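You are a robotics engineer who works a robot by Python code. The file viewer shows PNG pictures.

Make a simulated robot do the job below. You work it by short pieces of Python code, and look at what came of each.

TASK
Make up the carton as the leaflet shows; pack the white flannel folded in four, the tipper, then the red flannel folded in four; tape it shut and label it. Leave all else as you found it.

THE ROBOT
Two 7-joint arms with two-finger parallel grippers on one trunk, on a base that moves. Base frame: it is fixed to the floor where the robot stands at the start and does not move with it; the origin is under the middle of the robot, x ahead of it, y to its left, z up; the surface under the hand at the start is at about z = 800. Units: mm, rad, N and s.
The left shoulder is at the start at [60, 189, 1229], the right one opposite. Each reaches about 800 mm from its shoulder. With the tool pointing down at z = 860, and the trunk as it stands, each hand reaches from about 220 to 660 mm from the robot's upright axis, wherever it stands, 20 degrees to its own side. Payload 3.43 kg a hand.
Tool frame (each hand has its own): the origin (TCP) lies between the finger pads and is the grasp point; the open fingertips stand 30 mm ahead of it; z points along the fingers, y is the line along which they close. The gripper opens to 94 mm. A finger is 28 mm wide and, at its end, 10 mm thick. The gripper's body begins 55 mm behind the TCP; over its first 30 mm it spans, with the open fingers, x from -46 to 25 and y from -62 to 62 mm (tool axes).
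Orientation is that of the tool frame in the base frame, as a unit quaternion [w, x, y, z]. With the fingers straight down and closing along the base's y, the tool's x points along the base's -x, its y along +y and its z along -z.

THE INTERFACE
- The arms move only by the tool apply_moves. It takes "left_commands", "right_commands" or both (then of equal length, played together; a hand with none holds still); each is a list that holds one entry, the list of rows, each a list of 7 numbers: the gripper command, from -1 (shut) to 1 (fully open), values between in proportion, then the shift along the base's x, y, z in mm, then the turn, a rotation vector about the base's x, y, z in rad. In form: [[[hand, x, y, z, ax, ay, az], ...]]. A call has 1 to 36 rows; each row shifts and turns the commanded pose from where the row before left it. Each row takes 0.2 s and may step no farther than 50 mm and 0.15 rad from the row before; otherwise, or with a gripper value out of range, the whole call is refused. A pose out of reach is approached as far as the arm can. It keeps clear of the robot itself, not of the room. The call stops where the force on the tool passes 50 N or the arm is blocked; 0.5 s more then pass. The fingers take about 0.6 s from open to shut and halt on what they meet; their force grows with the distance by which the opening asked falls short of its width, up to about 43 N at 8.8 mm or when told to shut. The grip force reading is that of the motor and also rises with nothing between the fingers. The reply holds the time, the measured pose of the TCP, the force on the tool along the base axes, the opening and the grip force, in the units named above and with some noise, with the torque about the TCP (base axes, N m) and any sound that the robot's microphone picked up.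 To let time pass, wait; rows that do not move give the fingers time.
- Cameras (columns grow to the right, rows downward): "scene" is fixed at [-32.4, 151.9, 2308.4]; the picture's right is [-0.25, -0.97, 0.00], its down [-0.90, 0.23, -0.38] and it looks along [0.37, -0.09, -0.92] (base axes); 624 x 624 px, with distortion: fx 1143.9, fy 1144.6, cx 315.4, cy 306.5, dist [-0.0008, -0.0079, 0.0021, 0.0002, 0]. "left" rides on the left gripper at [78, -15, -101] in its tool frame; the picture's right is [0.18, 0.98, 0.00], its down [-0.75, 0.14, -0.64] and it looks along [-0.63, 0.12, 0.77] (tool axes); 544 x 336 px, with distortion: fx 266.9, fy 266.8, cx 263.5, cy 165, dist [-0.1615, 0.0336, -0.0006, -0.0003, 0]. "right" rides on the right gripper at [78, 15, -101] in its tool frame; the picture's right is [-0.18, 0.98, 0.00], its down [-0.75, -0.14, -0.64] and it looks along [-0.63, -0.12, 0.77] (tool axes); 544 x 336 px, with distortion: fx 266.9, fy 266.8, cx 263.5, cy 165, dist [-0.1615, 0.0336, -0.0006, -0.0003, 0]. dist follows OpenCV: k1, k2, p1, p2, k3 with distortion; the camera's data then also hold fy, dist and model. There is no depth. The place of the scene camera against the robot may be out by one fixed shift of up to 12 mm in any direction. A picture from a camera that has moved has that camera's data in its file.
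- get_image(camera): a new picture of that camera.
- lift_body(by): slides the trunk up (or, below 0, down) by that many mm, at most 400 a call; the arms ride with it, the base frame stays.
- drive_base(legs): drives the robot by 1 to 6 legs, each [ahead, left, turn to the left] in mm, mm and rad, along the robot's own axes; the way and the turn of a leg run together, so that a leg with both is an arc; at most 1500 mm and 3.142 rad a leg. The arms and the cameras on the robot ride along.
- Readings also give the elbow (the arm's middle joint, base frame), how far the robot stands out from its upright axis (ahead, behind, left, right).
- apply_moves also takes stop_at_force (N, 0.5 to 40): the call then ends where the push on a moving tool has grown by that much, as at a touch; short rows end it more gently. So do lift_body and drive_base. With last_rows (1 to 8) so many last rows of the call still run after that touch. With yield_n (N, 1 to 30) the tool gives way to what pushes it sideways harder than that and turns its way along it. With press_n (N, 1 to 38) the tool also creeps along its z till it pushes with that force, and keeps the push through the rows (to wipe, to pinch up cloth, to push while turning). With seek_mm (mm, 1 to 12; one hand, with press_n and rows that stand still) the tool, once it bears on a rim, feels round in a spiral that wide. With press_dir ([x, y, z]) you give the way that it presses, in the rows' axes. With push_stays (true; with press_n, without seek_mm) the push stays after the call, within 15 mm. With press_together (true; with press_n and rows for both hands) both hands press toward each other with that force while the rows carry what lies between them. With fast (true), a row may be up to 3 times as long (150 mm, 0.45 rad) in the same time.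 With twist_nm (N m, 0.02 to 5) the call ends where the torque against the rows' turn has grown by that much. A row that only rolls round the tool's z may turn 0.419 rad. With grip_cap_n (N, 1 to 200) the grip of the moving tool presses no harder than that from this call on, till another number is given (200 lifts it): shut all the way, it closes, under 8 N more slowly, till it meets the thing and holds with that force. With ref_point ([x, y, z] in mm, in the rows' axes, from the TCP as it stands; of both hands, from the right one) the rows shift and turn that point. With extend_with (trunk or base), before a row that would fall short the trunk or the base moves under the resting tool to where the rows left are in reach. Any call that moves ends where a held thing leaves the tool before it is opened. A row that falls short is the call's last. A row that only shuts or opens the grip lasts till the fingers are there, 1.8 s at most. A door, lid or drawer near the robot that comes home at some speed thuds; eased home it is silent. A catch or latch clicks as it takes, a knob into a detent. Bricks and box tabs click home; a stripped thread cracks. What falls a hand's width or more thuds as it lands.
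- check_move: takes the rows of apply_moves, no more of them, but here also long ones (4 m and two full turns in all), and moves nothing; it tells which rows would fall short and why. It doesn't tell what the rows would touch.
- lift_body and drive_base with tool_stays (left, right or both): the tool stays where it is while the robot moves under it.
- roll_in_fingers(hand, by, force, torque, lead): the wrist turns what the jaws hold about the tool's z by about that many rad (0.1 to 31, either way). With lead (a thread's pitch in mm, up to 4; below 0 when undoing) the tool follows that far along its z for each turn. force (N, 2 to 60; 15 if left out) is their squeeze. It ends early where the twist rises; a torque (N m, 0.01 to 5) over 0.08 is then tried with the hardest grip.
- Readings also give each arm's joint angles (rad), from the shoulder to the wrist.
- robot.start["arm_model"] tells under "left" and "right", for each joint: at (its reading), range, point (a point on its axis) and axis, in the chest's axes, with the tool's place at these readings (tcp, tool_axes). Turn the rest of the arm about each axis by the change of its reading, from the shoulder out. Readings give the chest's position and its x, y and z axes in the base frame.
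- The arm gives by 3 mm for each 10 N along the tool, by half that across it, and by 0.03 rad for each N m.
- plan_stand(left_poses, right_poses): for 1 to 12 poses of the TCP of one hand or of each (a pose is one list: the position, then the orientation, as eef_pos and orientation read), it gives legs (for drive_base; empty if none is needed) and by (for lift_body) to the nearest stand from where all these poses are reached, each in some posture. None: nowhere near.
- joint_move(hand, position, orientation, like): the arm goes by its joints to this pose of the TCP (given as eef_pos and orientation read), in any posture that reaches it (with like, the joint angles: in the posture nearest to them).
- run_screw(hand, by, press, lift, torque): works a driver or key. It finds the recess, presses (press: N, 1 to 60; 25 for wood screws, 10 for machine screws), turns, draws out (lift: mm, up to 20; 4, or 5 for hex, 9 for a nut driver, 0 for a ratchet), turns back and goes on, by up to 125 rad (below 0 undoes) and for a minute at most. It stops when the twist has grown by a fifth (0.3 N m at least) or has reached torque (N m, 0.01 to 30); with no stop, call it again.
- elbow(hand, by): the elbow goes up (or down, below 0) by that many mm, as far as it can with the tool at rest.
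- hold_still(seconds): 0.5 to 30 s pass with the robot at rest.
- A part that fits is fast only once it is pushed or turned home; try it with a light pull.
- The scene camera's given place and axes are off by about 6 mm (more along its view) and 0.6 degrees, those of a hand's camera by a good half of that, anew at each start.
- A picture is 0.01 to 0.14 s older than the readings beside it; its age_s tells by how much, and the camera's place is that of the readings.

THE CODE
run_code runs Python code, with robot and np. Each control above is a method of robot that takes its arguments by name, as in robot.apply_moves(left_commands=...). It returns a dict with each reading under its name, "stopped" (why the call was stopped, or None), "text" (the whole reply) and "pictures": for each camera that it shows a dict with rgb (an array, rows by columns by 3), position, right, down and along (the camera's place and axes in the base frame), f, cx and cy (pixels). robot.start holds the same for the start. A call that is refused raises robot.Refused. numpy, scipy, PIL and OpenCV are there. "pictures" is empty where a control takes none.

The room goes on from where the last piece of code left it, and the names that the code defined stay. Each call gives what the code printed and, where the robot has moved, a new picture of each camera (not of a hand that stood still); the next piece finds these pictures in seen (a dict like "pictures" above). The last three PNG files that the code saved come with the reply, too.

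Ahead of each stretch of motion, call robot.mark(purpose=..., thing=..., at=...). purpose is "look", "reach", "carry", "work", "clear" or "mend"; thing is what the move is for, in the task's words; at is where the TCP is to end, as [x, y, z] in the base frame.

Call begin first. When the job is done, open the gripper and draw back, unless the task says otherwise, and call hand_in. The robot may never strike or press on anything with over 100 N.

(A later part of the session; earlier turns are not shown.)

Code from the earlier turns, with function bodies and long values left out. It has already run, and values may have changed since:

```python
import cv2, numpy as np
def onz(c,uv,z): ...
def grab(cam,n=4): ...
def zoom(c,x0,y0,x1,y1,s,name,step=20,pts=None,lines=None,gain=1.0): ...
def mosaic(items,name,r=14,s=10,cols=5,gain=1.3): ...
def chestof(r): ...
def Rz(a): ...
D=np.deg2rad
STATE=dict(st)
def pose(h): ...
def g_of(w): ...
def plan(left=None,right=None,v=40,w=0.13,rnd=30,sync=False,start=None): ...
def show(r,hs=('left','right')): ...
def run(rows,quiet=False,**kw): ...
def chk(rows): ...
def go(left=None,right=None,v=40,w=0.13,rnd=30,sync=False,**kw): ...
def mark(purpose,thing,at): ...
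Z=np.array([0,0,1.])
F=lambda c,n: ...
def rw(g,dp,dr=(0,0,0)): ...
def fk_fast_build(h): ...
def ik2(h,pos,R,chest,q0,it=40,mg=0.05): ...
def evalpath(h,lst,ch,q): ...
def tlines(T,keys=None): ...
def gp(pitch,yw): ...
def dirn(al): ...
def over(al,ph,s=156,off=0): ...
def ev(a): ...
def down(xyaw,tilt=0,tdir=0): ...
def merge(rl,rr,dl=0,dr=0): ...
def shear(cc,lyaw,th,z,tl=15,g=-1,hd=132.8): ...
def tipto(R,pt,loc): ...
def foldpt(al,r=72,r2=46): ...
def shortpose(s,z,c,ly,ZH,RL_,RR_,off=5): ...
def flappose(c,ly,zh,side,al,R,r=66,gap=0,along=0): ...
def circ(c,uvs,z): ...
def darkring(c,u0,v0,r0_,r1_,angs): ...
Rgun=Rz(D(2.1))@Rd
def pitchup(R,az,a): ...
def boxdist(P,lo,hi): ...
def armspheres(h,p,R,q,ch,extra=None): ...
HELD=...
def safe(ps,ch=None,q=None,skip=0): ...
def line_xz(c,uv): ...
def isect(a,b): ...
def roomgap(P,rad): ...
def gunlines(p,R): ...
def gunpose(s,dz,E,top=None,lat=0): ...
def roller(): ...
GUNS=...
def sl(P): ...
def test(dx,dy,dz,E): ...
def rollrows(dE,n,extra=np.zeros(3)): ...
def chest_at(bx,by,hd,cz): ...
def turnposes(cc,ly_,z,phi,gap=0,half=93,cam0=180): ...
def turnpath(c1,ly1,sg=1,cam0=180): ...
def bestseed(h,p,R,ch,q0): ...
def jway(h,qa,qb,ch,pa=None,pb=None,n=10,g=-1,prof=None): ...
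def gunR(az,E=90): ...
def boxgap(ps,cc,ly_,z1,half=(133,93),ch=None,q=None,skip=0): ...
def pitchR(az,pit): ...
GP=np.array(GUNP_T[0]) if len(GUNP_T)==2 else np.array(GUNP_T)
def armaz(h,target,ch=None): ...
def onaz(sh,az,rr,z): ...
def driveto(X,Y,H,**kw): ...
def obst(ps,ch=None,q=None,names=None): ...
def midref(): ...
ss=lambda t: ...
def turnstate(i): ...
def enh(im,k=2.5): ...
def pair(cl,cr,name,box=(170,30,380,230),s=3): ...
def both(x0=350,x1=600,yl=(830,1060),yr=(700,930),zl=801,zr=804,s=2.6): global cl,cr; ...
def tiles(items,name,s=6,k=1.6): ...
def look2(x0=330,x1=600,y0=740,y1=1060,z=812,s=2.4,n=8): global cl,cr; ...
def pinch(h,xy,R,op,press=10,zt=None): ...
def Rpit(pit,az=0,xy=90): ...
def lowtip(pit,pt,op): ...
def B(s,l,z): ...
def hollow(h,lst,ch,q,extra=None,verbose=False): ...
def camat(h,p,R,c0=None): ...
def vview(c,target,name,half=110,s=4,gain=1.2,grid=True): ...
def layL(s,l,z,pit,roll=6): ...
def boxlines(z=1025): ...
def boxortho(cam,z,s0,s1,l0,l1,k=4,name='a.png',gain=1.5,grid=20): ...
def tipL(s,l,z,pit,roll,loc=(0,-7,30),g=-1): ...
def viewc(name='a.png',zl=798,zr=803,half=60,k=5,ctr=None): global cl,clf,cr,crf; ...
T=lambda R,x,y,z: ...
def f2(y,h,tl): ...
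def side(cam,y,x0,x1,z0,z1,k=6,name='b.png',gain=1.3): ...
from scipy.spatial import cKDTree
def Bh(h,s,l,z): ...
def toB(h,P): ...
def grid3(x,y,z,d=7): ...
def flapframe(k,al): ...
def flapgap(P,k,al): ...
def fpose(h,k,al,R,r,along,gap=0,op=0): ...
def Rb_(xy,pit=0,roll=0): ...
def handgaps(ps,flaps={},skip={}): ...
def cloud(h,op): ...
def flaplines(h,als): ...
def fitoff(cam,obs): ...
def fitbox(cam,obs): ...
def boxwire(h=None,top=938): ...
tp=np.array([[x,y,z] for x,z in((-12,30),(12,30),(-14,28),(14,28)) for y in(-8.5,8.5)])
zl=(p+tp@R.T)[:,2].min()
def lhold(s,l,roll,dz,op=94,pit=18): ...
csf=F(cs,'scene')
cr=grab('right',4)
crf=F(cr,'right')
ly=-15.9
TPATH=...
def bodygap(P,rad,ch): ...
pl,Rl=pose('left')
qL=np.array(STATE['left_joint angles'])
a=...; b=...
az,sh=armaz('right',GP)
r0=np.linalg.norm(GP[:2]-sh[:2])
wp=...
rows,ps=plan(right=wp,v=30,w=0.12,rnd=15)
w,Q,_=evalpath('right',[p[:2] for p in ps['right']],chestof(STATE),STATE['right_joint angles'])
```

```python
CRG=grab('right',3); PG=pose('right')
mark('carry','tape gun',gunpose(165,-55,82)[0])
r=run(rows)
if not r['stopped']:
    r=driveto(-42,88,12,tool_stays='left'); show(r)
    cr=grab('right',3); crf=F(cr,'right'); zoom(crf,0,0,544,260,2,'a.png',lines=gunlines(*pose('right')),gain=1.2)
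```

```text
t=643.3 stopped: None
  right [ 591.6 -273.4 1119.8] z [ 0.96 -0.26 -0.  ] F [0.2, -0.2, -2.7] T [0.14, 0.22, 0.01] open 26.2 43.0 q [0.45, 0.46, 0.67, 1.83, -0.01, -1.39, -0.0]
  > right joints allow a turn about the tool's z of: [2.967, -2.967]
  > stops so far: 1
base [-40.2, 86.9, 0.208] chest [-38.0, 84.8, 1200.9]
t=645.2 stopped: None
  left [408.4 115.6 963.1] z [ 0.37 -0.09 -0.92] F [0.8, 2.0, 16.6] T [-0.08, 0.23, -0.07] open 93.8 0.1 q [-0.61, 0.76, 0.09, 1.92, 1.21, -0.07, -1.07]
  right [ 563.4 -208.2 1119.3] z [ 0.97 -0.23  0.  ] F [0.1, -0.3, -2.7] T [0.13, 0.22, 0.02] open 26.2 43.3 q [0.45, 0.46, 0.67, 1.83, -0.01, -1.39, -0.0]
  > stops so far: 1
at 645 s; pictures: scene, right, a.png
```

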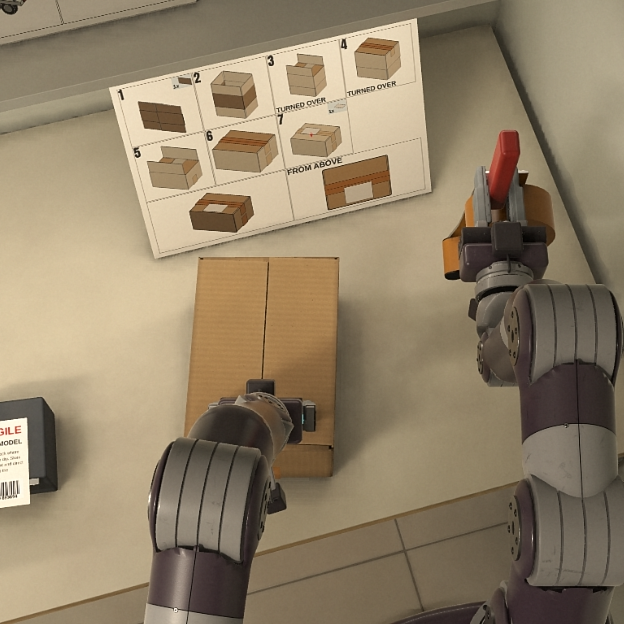

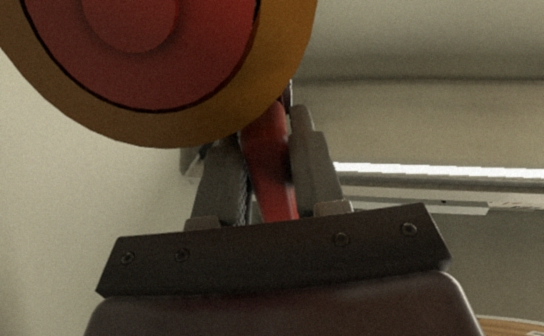

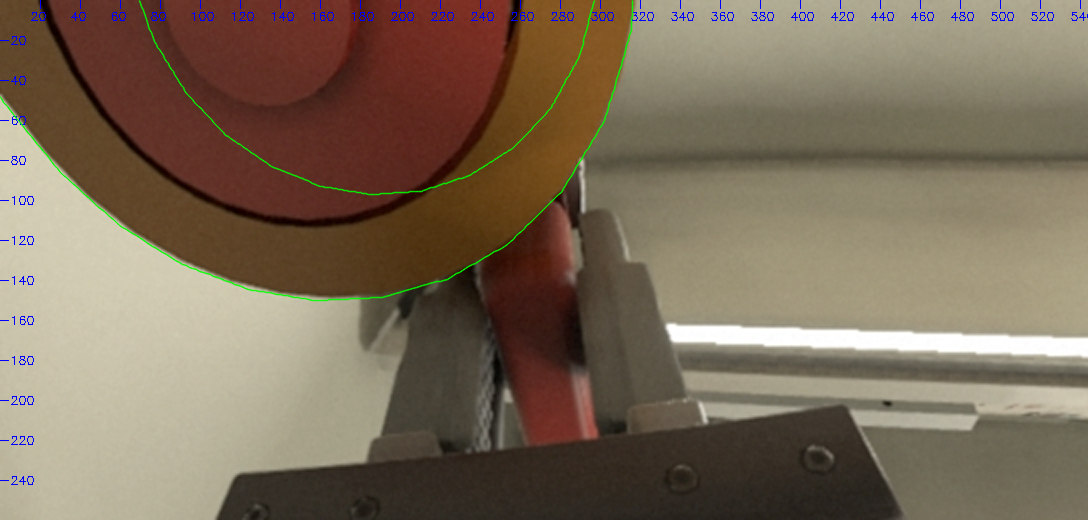

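```python
cs=grab('scene',6); csf=F(cs,'scene'); mosaic([(cs,u) for u in[(198.5,257),(339,257),(333,448.5),(332.5,476),(268.3,262),(261.6,378)]],'a.png',cols=3)
a=onz(csf,(268.3,262),938); b=onz(csf,(261.6,378),938); print(a,b,np.degrees(np.arctan2(*(a-b)[1::-1])))
print([onz(csf,u,937).round(1).tolist() for u in[(198.5,257),(339,257),(333,448.5)]])
c=np.array([505.3,94.5,0]); ly=-15.8; e1=ev(ly); e2=ev(ly+90)
wp=[((612,-125,1118),gunR(18,88),-1),((655,-30,1105),gunR(52,85),-1),gunpose(178,-35,82),gunpose(164,-55,82)]
rows,ps=plan(right=wp,v=32,w=0.12,rnd=25); safe(ps); boxgap(ps,c,ly,938); ck=chk(rows)
w,Q,_=evalpath('right',[p[:2] for p in ps['right']],chestof(STATE),STATE['right_joint angles']); print(w,Q[-1].round(2))
```

```text
[622.541  61.108 938.   ] [466.44  105.668 938.   ] -15.931707825914982
[[652.6, 149.2, 937.0], [607.5, -31.5, 937.0], [355.8, 40.6, 937.0]]
gaps {('right', 'table'): (71, 14), ('right', 'back'): (44, 13), ('right', 'shelf'): (27, 10)}
box gaps {'right': [129, 110, 91, 74, 57, 42, 30, 20, 13, 15, 19, 23, 27, 23, 14]}
15 rows: every row is in reach
0.20005003363193913 [ 0.34  1.38  0.11  0.72 -1.48 -1.45  0.78]
at 645 s; pictures: scene, a.png
```

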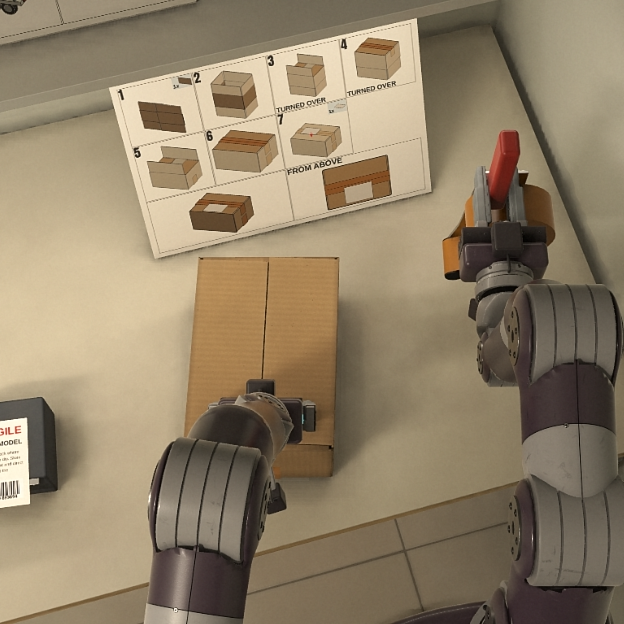

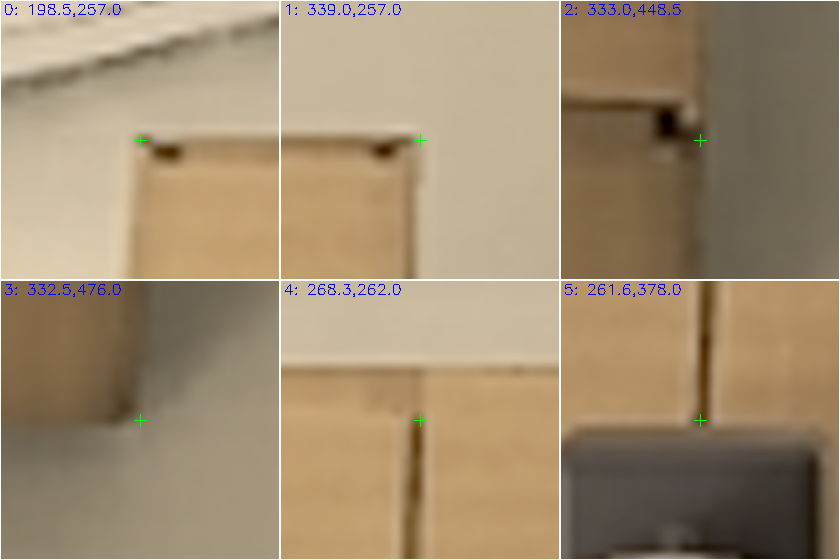

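```python
wp=[((616,-128,1118),gunR(18,88),-1),((662,-35,1105),gunR(52,85),-1),gunpose(180,-35,82),gunpose(162,-55,82)]
rows,ps=plan(right=wp,v=32,w=0.12,rnd=25); r=run(rows); print(roller())
cs=grab('scene',5); csf=F(cs,'scene'); zoom(csf,180,120,380,320,5,'a.png',lines=gunlines(*pose('right'))+[(B(200,0,938),B(-130,0,938))],gain=1.2)
cl=grab('left',3); clf=F(cl,'left'); zoom(clf,100,60,440,230,3,'b.png',gain=1.2)
```

```text
t=649.3 stopped: None
  right [ 661.2   41.5 1073.4] z [0.27 0.96 0.  ] F [-1.6, 1.9, -2.2] T [-0.24, 0.25, -0.29] open 26.2 43.0 q [0.34, 1.34, 0.14, 0.76, -1.48, -1.46, 0.75]
  > right joints allow a turn about the tool's z of: [2.269, -4.014]
  > stops so far: 1
[160.1   0.9 -54.4]
at 649 s; pictures: scene, right, a.png, b.png
```

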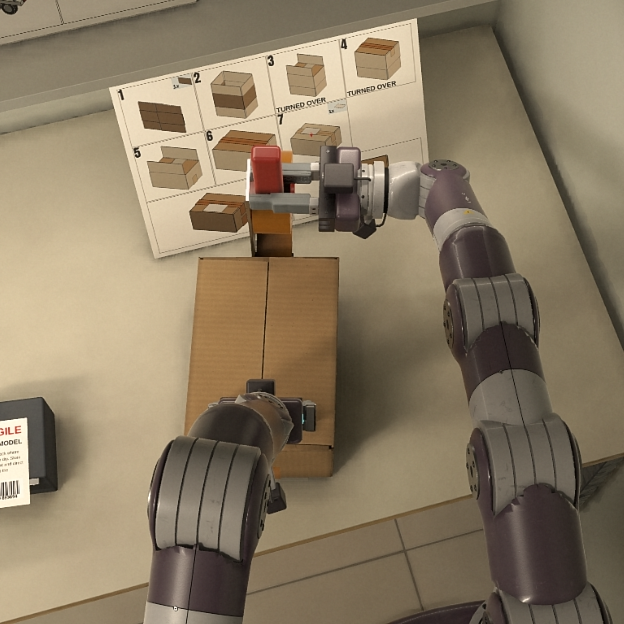

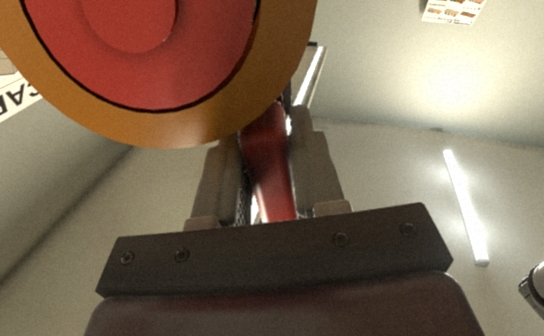

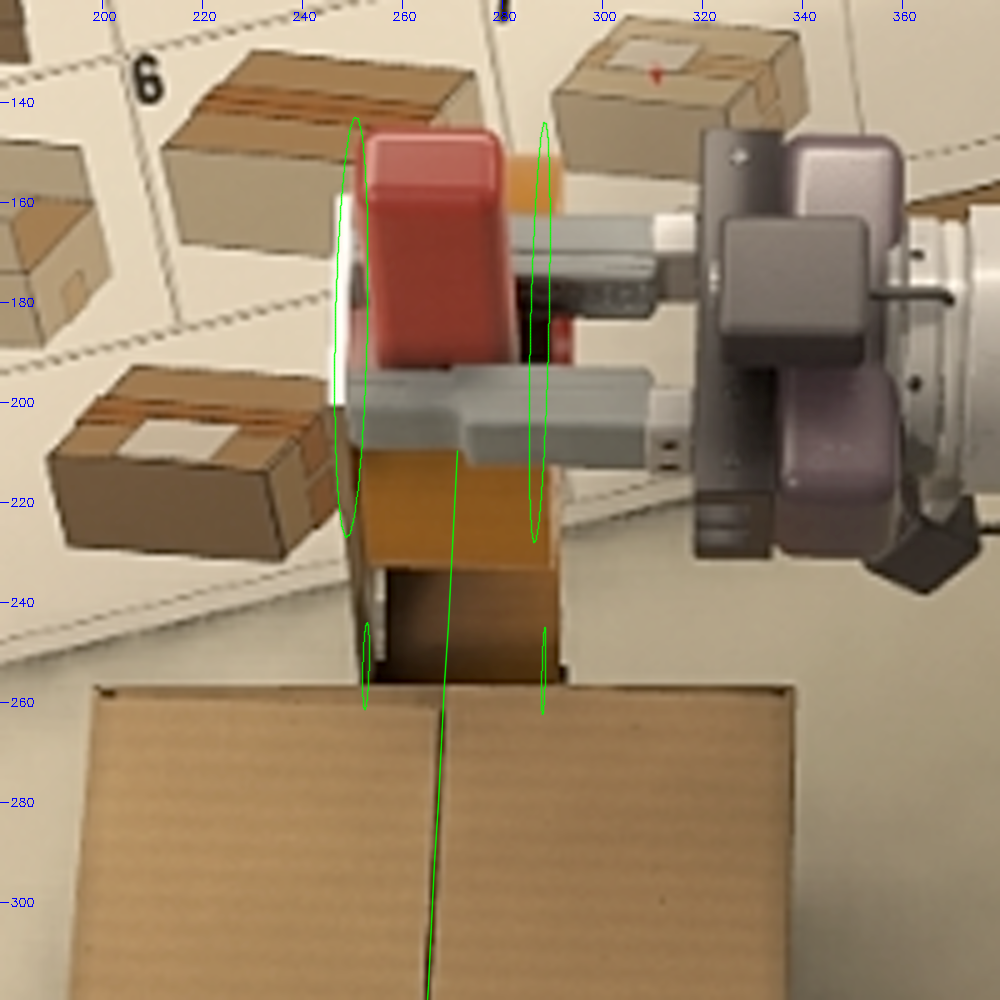

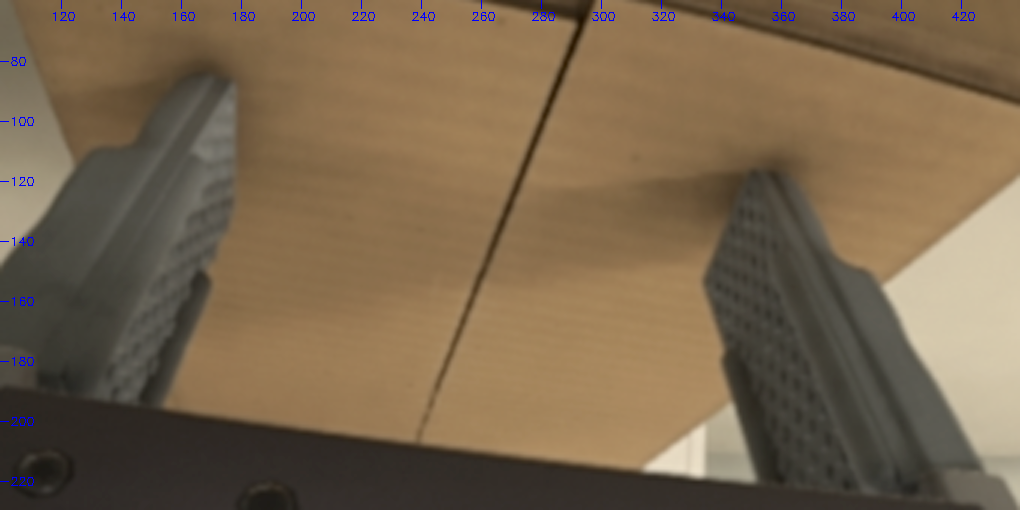

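```python
LAT=4.5
mark('work','tape',gunpose(-143,-58,40,lat=LAT)[0])
r=go(right=[gunpose(155,-55,82,lat=LAT)],v=8,quiet=True); F0=np.array(r['right_force'])
r=run({'right':[rw(-1,-e1*2)]*10},stop_at_force=3); print(roller(),'F0',F0)
r=run({'right':[rw(-1,[0,0,0])]*4},press_n=4.5,press_dir=[float(x) for x in -e1]); print(roller(),(np.array(r['right_force'])-F0)@e1)
```

```text
t=651.3 stopped: stopped in row 4 (right hand): the force on the tool changed by as much as was asked; the commanded pose now lies on the row's line, as far along as the tool got
  right [ 653.5   47.4 1073.3] z [0.27 0.96 0.  ] F [0.0, 1.2, -2.2] T [-0.34, -0.03, -0.27] open 26.2 43.1 q [0.33, 1.29, 0.18, 0.82, -1.47, -1.45, 0.69]
  > right joints allow a turn about the tool's z of: [2.269, -3.84]
  > heard: rip
  > stops so far: 1
  > stopped in row 4 (right hand): the force on the tool changed by as much as was asked; the commanded pose now lies on the row's line, as far along as the tool got
[155.1   4.5 -54.5] F0 [-1.7  1.7 -2.1]
t=652.3 stopped: None
  right [ 651.7   47.7 1073.3] z [0.27 0.96 0.  ] F [2.0, 1.3, -2.0] T [-0.36, -0.45, -0.3] open 26.2 42.8 q [0.33, 1.28, 0.19, 0.83, -1.46, -1.46, 0.67]
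  > right joints allow a turn about the tool's z of: [2.269, -3.84]
  > stops so far: 1
[155.    4.3 -54.5] 3.6691186748745857
at 652 s; pictures: scene, right
```

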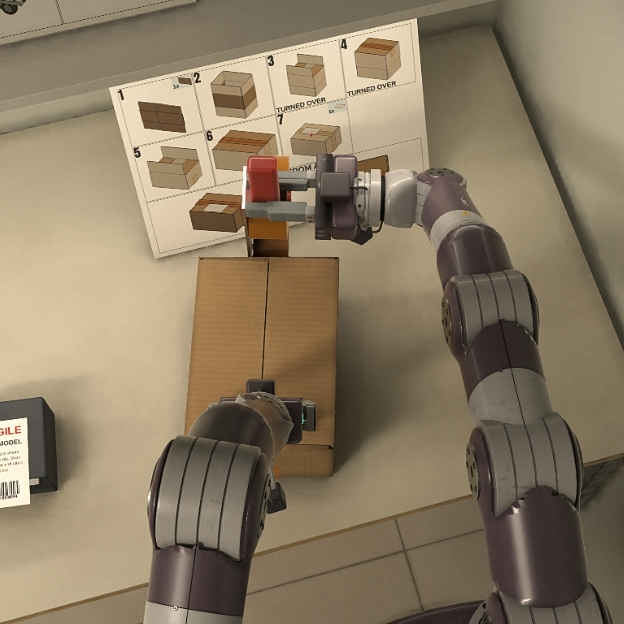

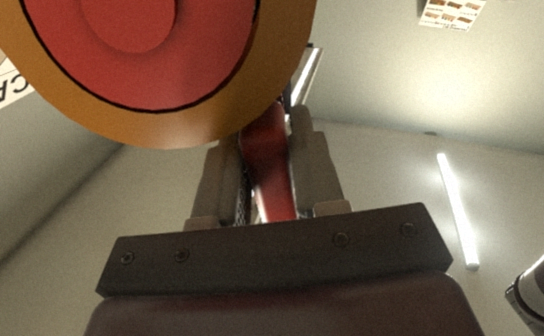

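```python
def rstate(r):
    f=np.array(r['right_force'])-F0; print('roller',roller(),'dF s,l,z',np.round([f@e1,f@e2,f[2]],1),'left',r['left_force'],r['left_eef_pos'],[l for l in r['text'].split('\n') if 'heard' in l],r['stopped'])
r=run({'right':[rw(-1,Z*x) for x in(3,6,7,8,8,8,7,5)]},press_n=4.5,press_dir=[float(x) for x in -e1],quiet=True); rstate(r)
cs=grab('scene',3); zoom(cs,210,170,330,300,6,'a.png',gain=1.2)
```

```text
roller [153.4   4.6  -2.4] dF s,l,z [4.9 0.2 0.2] left [0.2, 1.5, 16.1] [408.5, 115.6, 963.1] ['heard: rip'] None
at 654 s; pictures: scene, right, a.png
```

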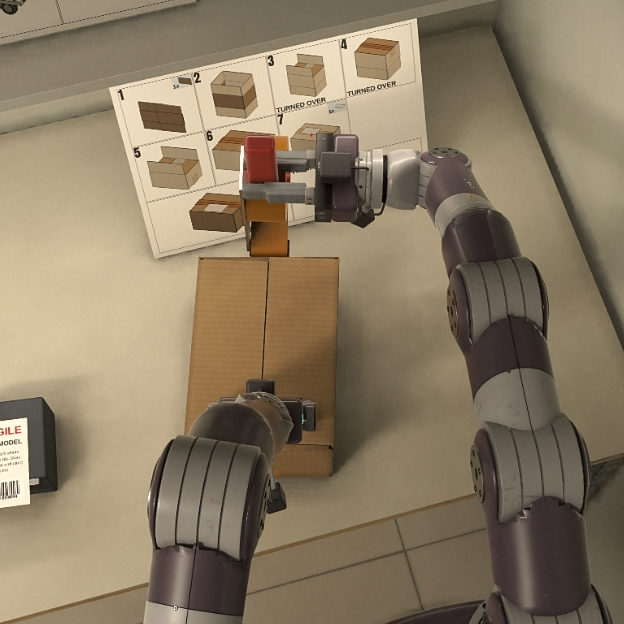

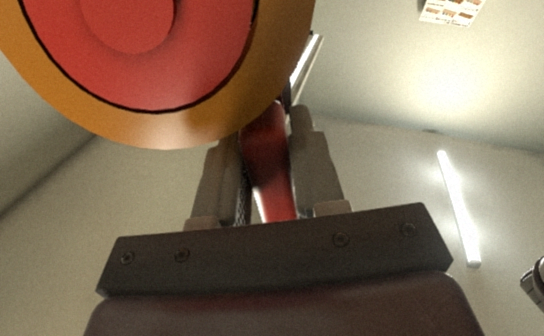

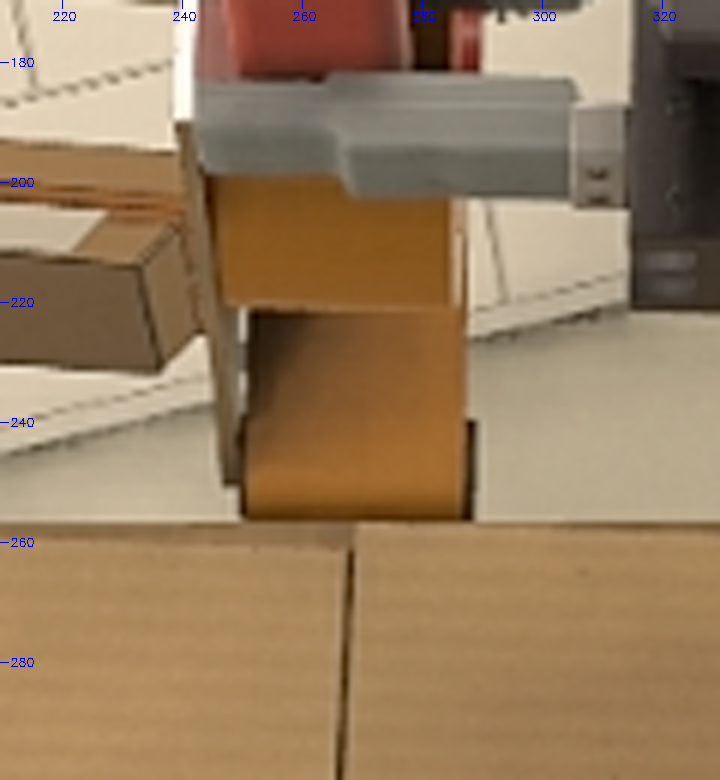

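```python
r=run({'right':[rw(-1,Z*a-e1*b) for a,b in((4,0),(4,1),(3,2.5),(1.8,3.5),(0.6,4),(0,4))]},quiet=True,stop_at_force=14); rstate(r)
r=run({'right':[rw(-1,-e1*x) for x in(2,3,5,8,10,10)]},press_n=3,press_dir=[0,0,-1],quiet=True); rstate(r)
cs=grab('scene',3); zoom(cs,210,190,330,320,6,'a.png',gain=1.2)
```

```text
roller [132.8   4.3  12.8] dF s,l,z [ 0.8 -0.3  7.5] left [1.7, 1.0, 15.4] [408.4, 115.6, 963.0] ['heard: rip'] None
roller [92.8  5.8 12.4] dF s,l,z [-0.1  0.2 -0.2] left [0.7, 1.3, 15.4] [408.4, 115.6, 963.0] ['heard: rip'] None
at 658 s; pictures: scene, right, a.png
```

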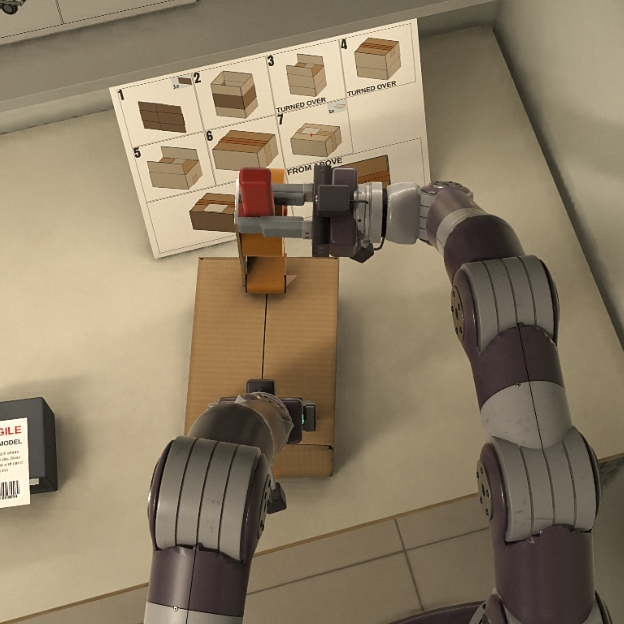

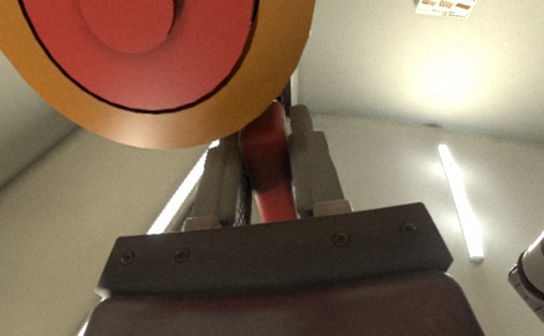

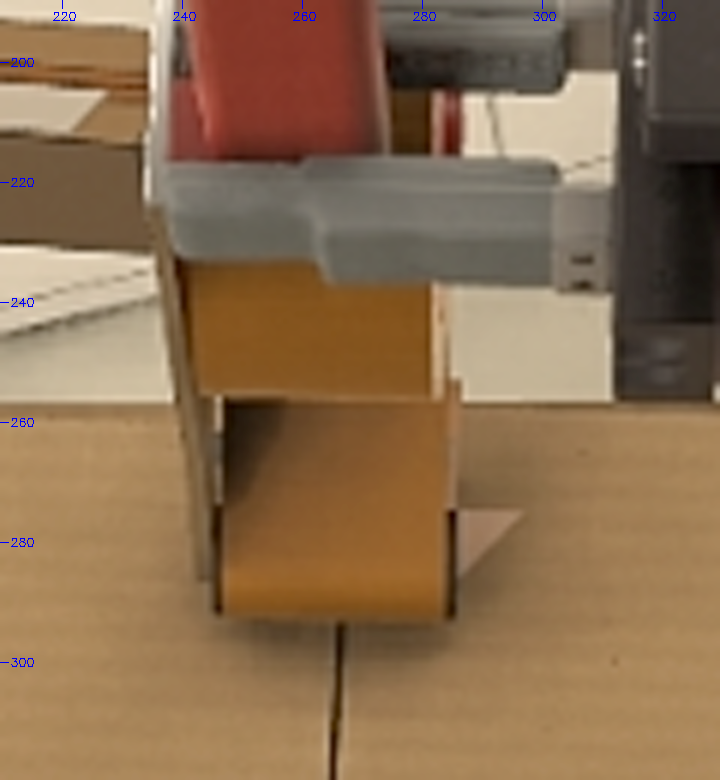

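```python
r=run({'right':[rw(-1,[0,0,-0.8]),rw(-1,[0,0,-0.8]),rw(-1,-e1*4),rw(-1,-e1*8),rw(-1,-e1*10),rw(-1,-e1*10),rw(-1,-e1*8)]},quiet=True); rstate(r)
```

```text
roller [52.3  5.2 12. ] dF s,l,z [ 0.  -0.1  3.8] left [0.5, 1.2, 15.8] [408.4, 115.6, 963.0] ['heard: rip, rip'] None
at 660 s; pictures: scene, right
```

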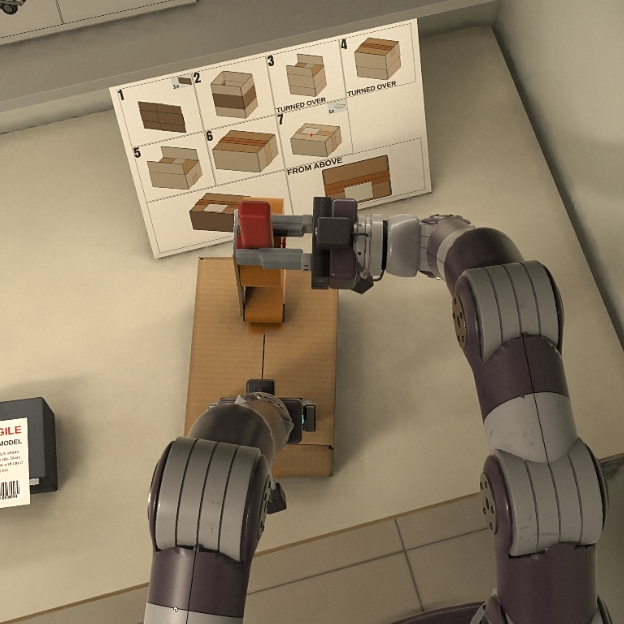

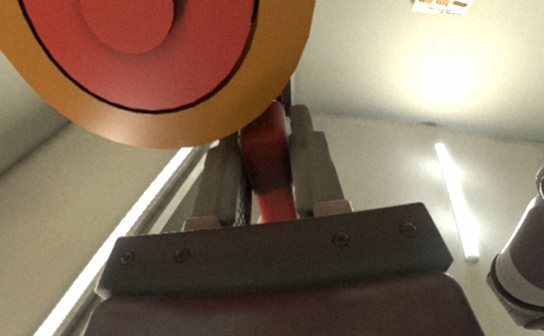

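```python
def gungap(lst_r,lp):
    C=cKDTree(lp[0]+cloud('left',(lp[2]+1)*47)@lp[1].T); out=[]
    for p_,R_,*_ in lst_r:
        d1=(C.query(p_+GUNS[:,:3]@R_.T)[0]-GUNS[:,3]).min(); d2=C.query(p_+cloud('right',26)@R_.T)[0].min(); out.append(round(min(d1,d2)))
    return out
print(gungap([gunpose(s,12,82,lat=LAT) for s in(20,0,-10,-20,-30)],(*pose('left'),1)))
rest=[gunpose(s,dz,E,lat=LAT) for s,dz,E in[(-10,12,82),(-45,12,65),(-80,12,50),(-115,12,40),(-130,-5,40),(-130,-58,40),(-130,-58,55),(-155,-50,60)]]
for s_,l_,pit,roll in[(-65,68,15,-15),(-75,66,15,-18),(-75,66,10,-22),(-60,66,5,-20)]:
    lp=lhold(s_,l_,roll,0,0,pit); print((s_,l_,pit,roll),gungap(rest,lp)); safe({'right':rest,'left':[lp]*len(rest)})
    q,a,b,_=ik2('left',lp[0],lp[1],chestof(STATE),[-0.3,0.3,0.8,1.4,0.6,0.4,-1.0]); print(q.round(2),round(a,1))
w,Q,_=evalpath('right',[p[:2] for p in rest],chestof(STATE),STATE['right_joint angles']); print(w,Q.round(2))
```

```text
[86, 67, 57, 48, 39]
(-65, 68, 15, -15) [43, 16, 14, 18, 24, 24, 13, 14]
gaps {('right', 'table'): (68, 6), 'arms': (-5, 6)}
[-0.28  0.57  0.69  1.25  0.65  0.52 -0.72] 0.0
(-75, 66, 15, -18) [53, 19, 17, 18, 20, 21, 12, 14]
gaps {('right', 'table'): (68, 6), 'arms': (-6, 6)}
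[-0.25  0.53  0.74  1.25  0.73  0.55 -0.81] 0.0
(-75, 66, 10, -22) [51, 25, 22, 26, 30, 32, 21, 23]
gaps {('right', 'table'): (68, 6), 'arms': (3, 2)}
[-0.23  0.64  0.64  1.19  0.67  0.71 -0.75] 0.0
(-60, 66, 5, -20) [33, 21, 21, 35, 43, 44, 27, 31]
gaps {('right', 'table'): (68, 6), 'arms': (1, 1)}
[-0.26  0.78  0.49  1.11  0.51  0.82 -0.57] 0.0
0.21260952810966893 [[ 0.26  0.57  0.55  1.61 -1.36 -1.48  0.27]
 [ 0.19  0.36  0.73  1.86 -1.28 -1.52 -0.26]
 [ 0.09  0.25  0.92  2.01 -1.17 -1.59 -0.74]
 [-0.06  0.22  1.08  2.08 -1.04 -1.69 -1.08]
 [-0.11  0.27  1.14  2.04 -1.   -1.74 -1.13]
 [-0.11  0.47  1.24  1.83 -1.01 -1.78 -1.2 ]
 [ 0.01  0.42  1.08  1.9  -1.11 -1.69 -0.84]
 [-0.01  0.37  1.07  1.97 -1.09 -1.7  -0.76]]
at 660 s; pictures: none, as the robot has not moved
```

```python
r=run({'right':[rw(-1,-e1*x) for x in(6,12,14,14,12,8)]},quiet=True); rstate(r)
p,R=pose('left'); print(p, zl)
wl=[(p+[0,0,9]+6*e2,Rb_(180,20,-4),g_of(80)),lhold(-72,52,-16,12,30,13),lhold(-68,68,-20,8,0,10),lhold(-68,68,-20,2,0,10)]
rows,ps=plan(left=wl,v=14,w=0.1,rnd=0); g_prev=None
for x in rows['left']:
    if (x[0]+1)*47<13: x[0]=-1
handgaps(ps); print([gungap([(*pose('right'),-1)],q_)[0] for q_ in ps['left']]); ck=chk(rows); print([round((x[0]+1)*47) for x in rows['left']])
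```

```text
roller [-14.1   5.1  11.1] dF s,l,z [0.2 0.1 0.1] left [0.5, 1.2, 15.5] [408.4, 115.6, 963.0] [] None
[408.4 115.6 963. ] 931.7895777545621
handgaps {'hands': (47, 1)}
[52, 49, 43, 39, 34, 33, 36, 41, 41]
9 rows: every row is in reach
[86, 74, 64, 54, 44, 34, 18, 0, 0]
at 661 s; pictures: scene, right
```

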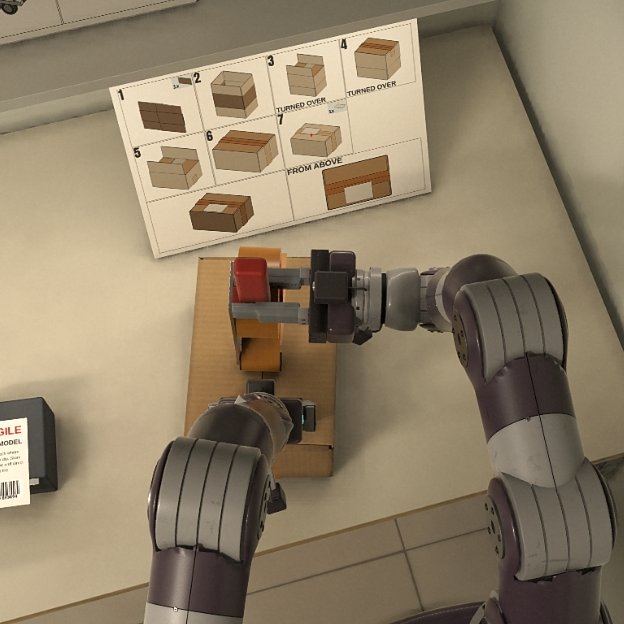

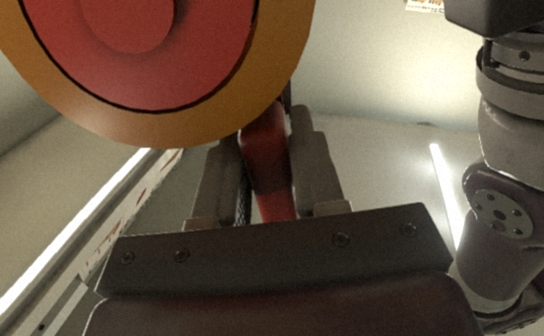

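```python
r=run({'right':[rw(-1,[0,0,-0.9])]*2+[rw(-1,[0,0,0])]},quiet=True); rstate(r)
if r['right_force'][2]-F0[2]<2.5: r=run({'right':[rw(-1,[0,0,-1.2]),rw(-1,[0,0,0])]},quiet=True); rstate(r)
cs=grab('scene',4); zoom(cs,200,230,330,400,6,'a.png',gain=1.2)
cl=grab('left',3); zoom(cl,100,60,440,230,3,'b.png',gain=1.2)
```

```text
roller [-13.7   5.7  11.1] dF s,l,z [-0.3 -0.4  5.8] left [2.2, 0.7, 17.3] [408.4, 115.6, 963.0] ['heard: rip'] None
at 662 s; pictures: scene, a.png, b.png
```

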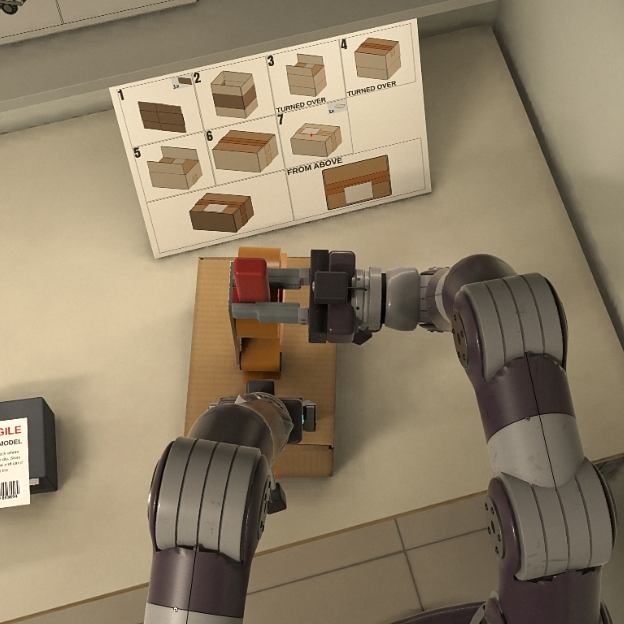

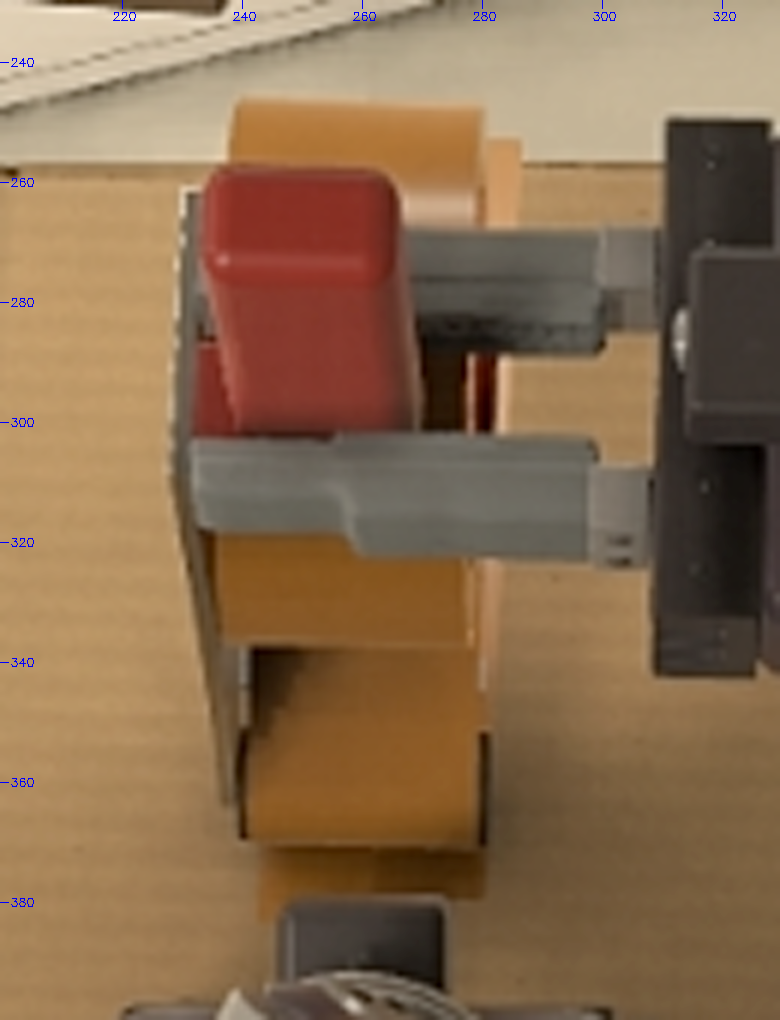

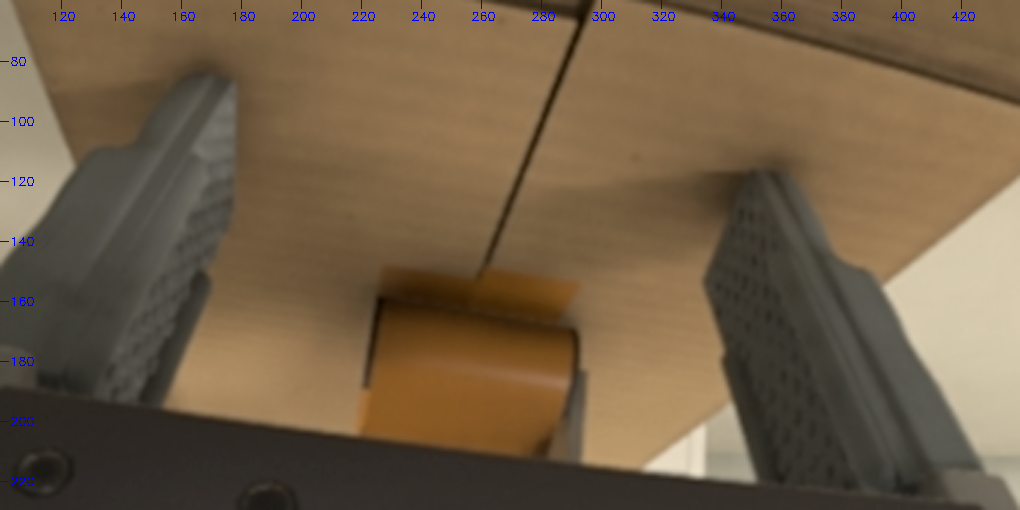

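```python
csf=F(cs,'scene'); print('true roller',((onz(csf,(260.5,360.5),950)-c)@Rz(D(ly))).round(1))
mark('work','carton long flaps',wl[-1][0])
rows['left'][0][3]+=4
r=run(rows); 
r=run({'left':[rw(-1,[0,0,0])]*4},press_n=13,press_dir=[0,0,-1],push_stays=True); rstate(r)
cs=grab('scene',4); zoom(cs,170,230,370,490,4,'a.png',gain=1.2)
```

```text
true roller [-21.4   2.  950. ]
t=664.6 stopped: None
  left [407.4 119.7 964.9] z [ 0.34 -0.12 -0.93] F [1.4, -0.1, 1.2] T [-0.07, 0.12, -0.06] open 74.0 0.1 q [-0.58, 0.77, 0.09, 1.92, 2.33, -0.0, -2.21]
  > left hand out of reach, approached as far as the arm can: row 2 (row 2: the arm can't take that pose from this posture; short by 12.0 mm and 0.07 rad)
  > left joints allow a turn about the tool's z of: [5.934, -5.76]
  > stops so far: 1
t=666.0 stopped: None
  left [407.8 119.7 962.6] z [ 0.34 -0.12 -0.93] F [2.9, 2.1, 15.4] T [0.04, 0.11, -0.02] open 0.0 32.9 q [-0.58, 0.73, 0.19, 1.85, 2.32, -0.01, -2.2]
  > left joints allow a turn about the tool's z of: [5.934, -5.76]
  > stops so far: 1
roller [-13.1   5.7  11. ] dF s,l,z [0.1 0.  8.9] left [2.9, 2.1, 15.4] [407.8, 119.7, 962.6] [] None
at 666 s; pictures: scene, left, a.png
```

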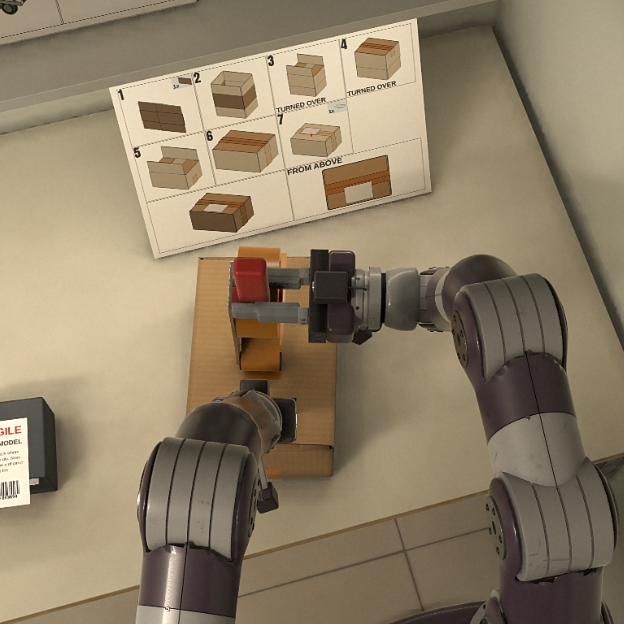

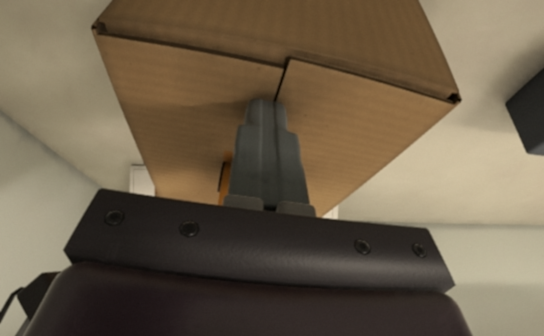

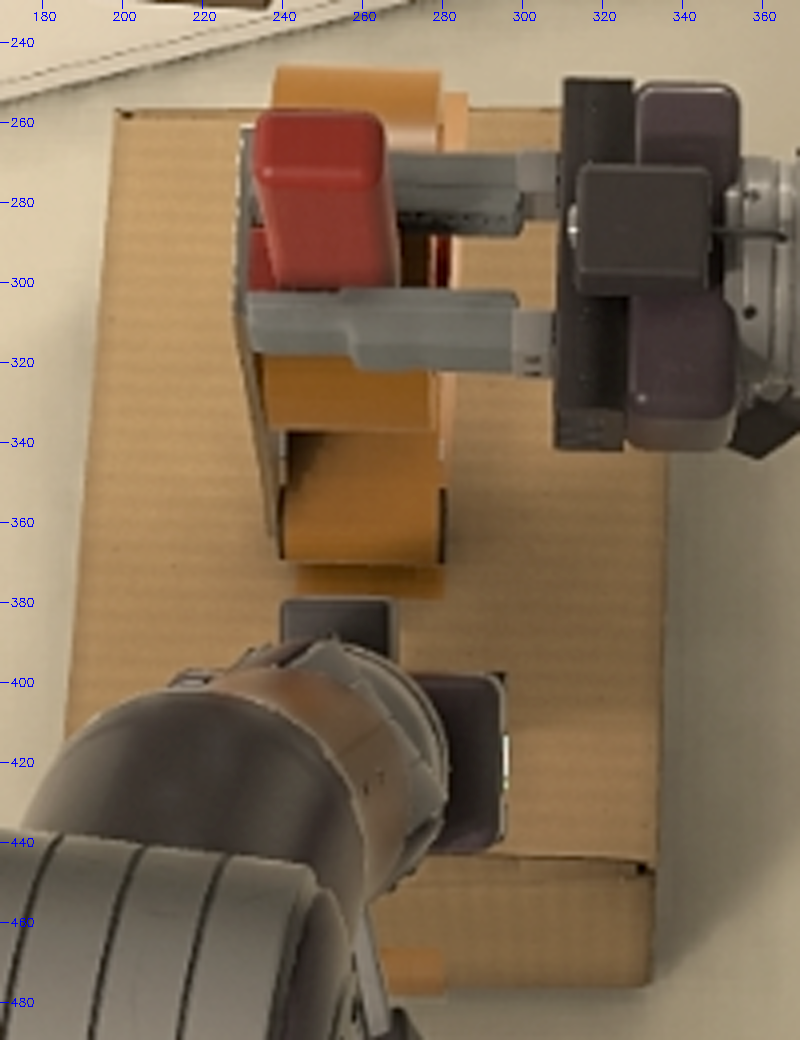

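```python
p,R=pose('left'); print(toB('left',p+30*R[:,2]))
qL=np.array(STATE['left_joint angles'])
for via in ([(-84,8,-4,12,0,21),(-84,18,-11,14,0,27),(-78,42,-20,14,0,23),(-68,68,-21,10,0,12),(-68,68,-21,3,0,12)],
            [(-84,5,-4,12,0,22),(-86,10,-12,14,0,30),(-80,36,-22,14,0,25),(-68,68,-22,10,0,13),(-68,68,-22,3,0,13)]):
    wl=[lhold(*v) for v in via]; rows,ps=plan(left=wl,v=12,w=0.07,rnd=4)
    w,Q,_=evalpath('left',[q_[:2] for q_ in ps['left']],chestof(STATE),qL); print(round(w,1),Q[:,4].round(1),Q[:,5].round(2))
    print([gungap([(*pose('right'),-1)],q_)[0] for q_ in ps['left']]); chk(rows)
```

```text
[[-85.877  -3.621 939.624]]
0.3 [2.1 1.5 2.1 2.2 2.  1.7 1.5 1.2 0.9 0.8 0.8] [0.02 0.05 0.13 0.22 0.28 0.33 0.4  0.44 0.51 0.59 0.59]
[50, 48, 49, 49, 48, 46, 46, 45, 46, 45, 45]
11 rows: every row is in reach
0.2 [2.3 2.1 2.4 2.5 2.4 2.1 1.8 1.5 1.3 1.  0.8 0.8] [0.02 0.07 0.16 0.26 0.34 0.36 0.4  0.44 0.46 0.52 0.59 0.58]
[50, 49, 50, 51, 51, 49, 48, 46, 45, 46, 48, 48]
12 rows: every row is in reach
at 666 s; pictures: scene
```

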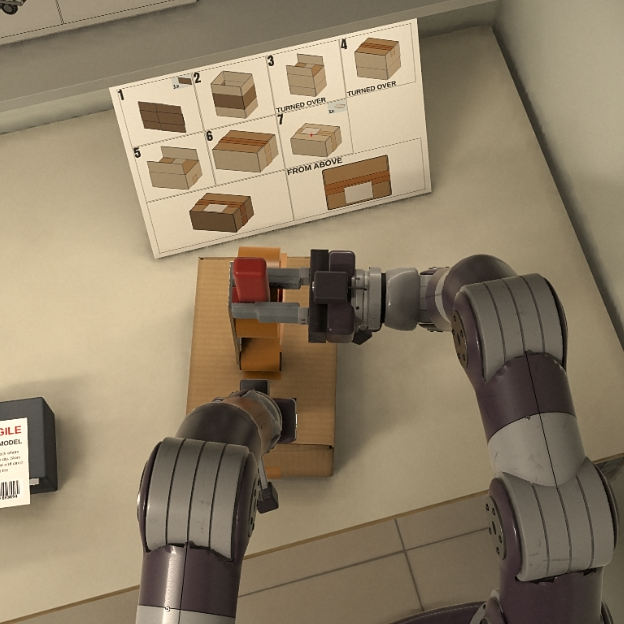

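```python
mark('work','carton long flaps',wl[-1][0])
rows['left'][0][3]+=4; r=run(rows); rstate(r)
p,R=pose('left'); print(toB('left',p+30*R[:,2]),(p+tp@R.T)[:,2].min())
if np.linalg.norm(p-wl[-1][0])<10:
    r=run({'left':[rw(-1,[0,0,0])]*4},press_n=13,press_dir=[0,0,-1],push_stays=True); rstate(r)
    cs=grab('scene',4); zoom(cs,170,230,370,490,4,'a.png',gain=1.2)
```

```text
t=668.8 stopped: None
  left [450.3 192.7 965.7] z [ 0.11 -0.41 -0.9 ] F [0.9, 1.5, -0.3] T [-0.19, 0.13, -0.07] open 0.0 33.5 q [-0.22, 1.04, -0.19, 1.76, 0.86, 0.58, -0.96]
  > left joints allow a turn about the tool's z of: [1.92, -3.84]
  > stops so far: 1
roller [-13.1   5.6  11. ] dF s,l,z [ 0.2 -0.2  9.2] left [0.9, 1.5, -0.3] [450.3, 192.7, 965.7] [] None
[[-69.08   67.978 943.591]] 932.9484891094872
t=669.8 stopped: None
  left [450.3 192.9 961.2] z [ 0.11 -0.41 -0.9 ] F [-1.2, 0.6, 14.1] T [-0.23, 0.3, -0.07] open 0.0 33.3 q [-0.22, 1.05, -0.18, 1.75, 0.87, 0.57, -0.98]
  > left joints allow a turn about the tool's z of: [1.92, -3.84]
  > stops so far: 1
roller [-13.1   5.5  10.9] dF s,l,z [0.6 0.1 7.4] left [-1.2, 0.6, 14.1] [450.3, 192.9, 961.2] [] None
at 670 s; pictures: scene, left, a.png
```

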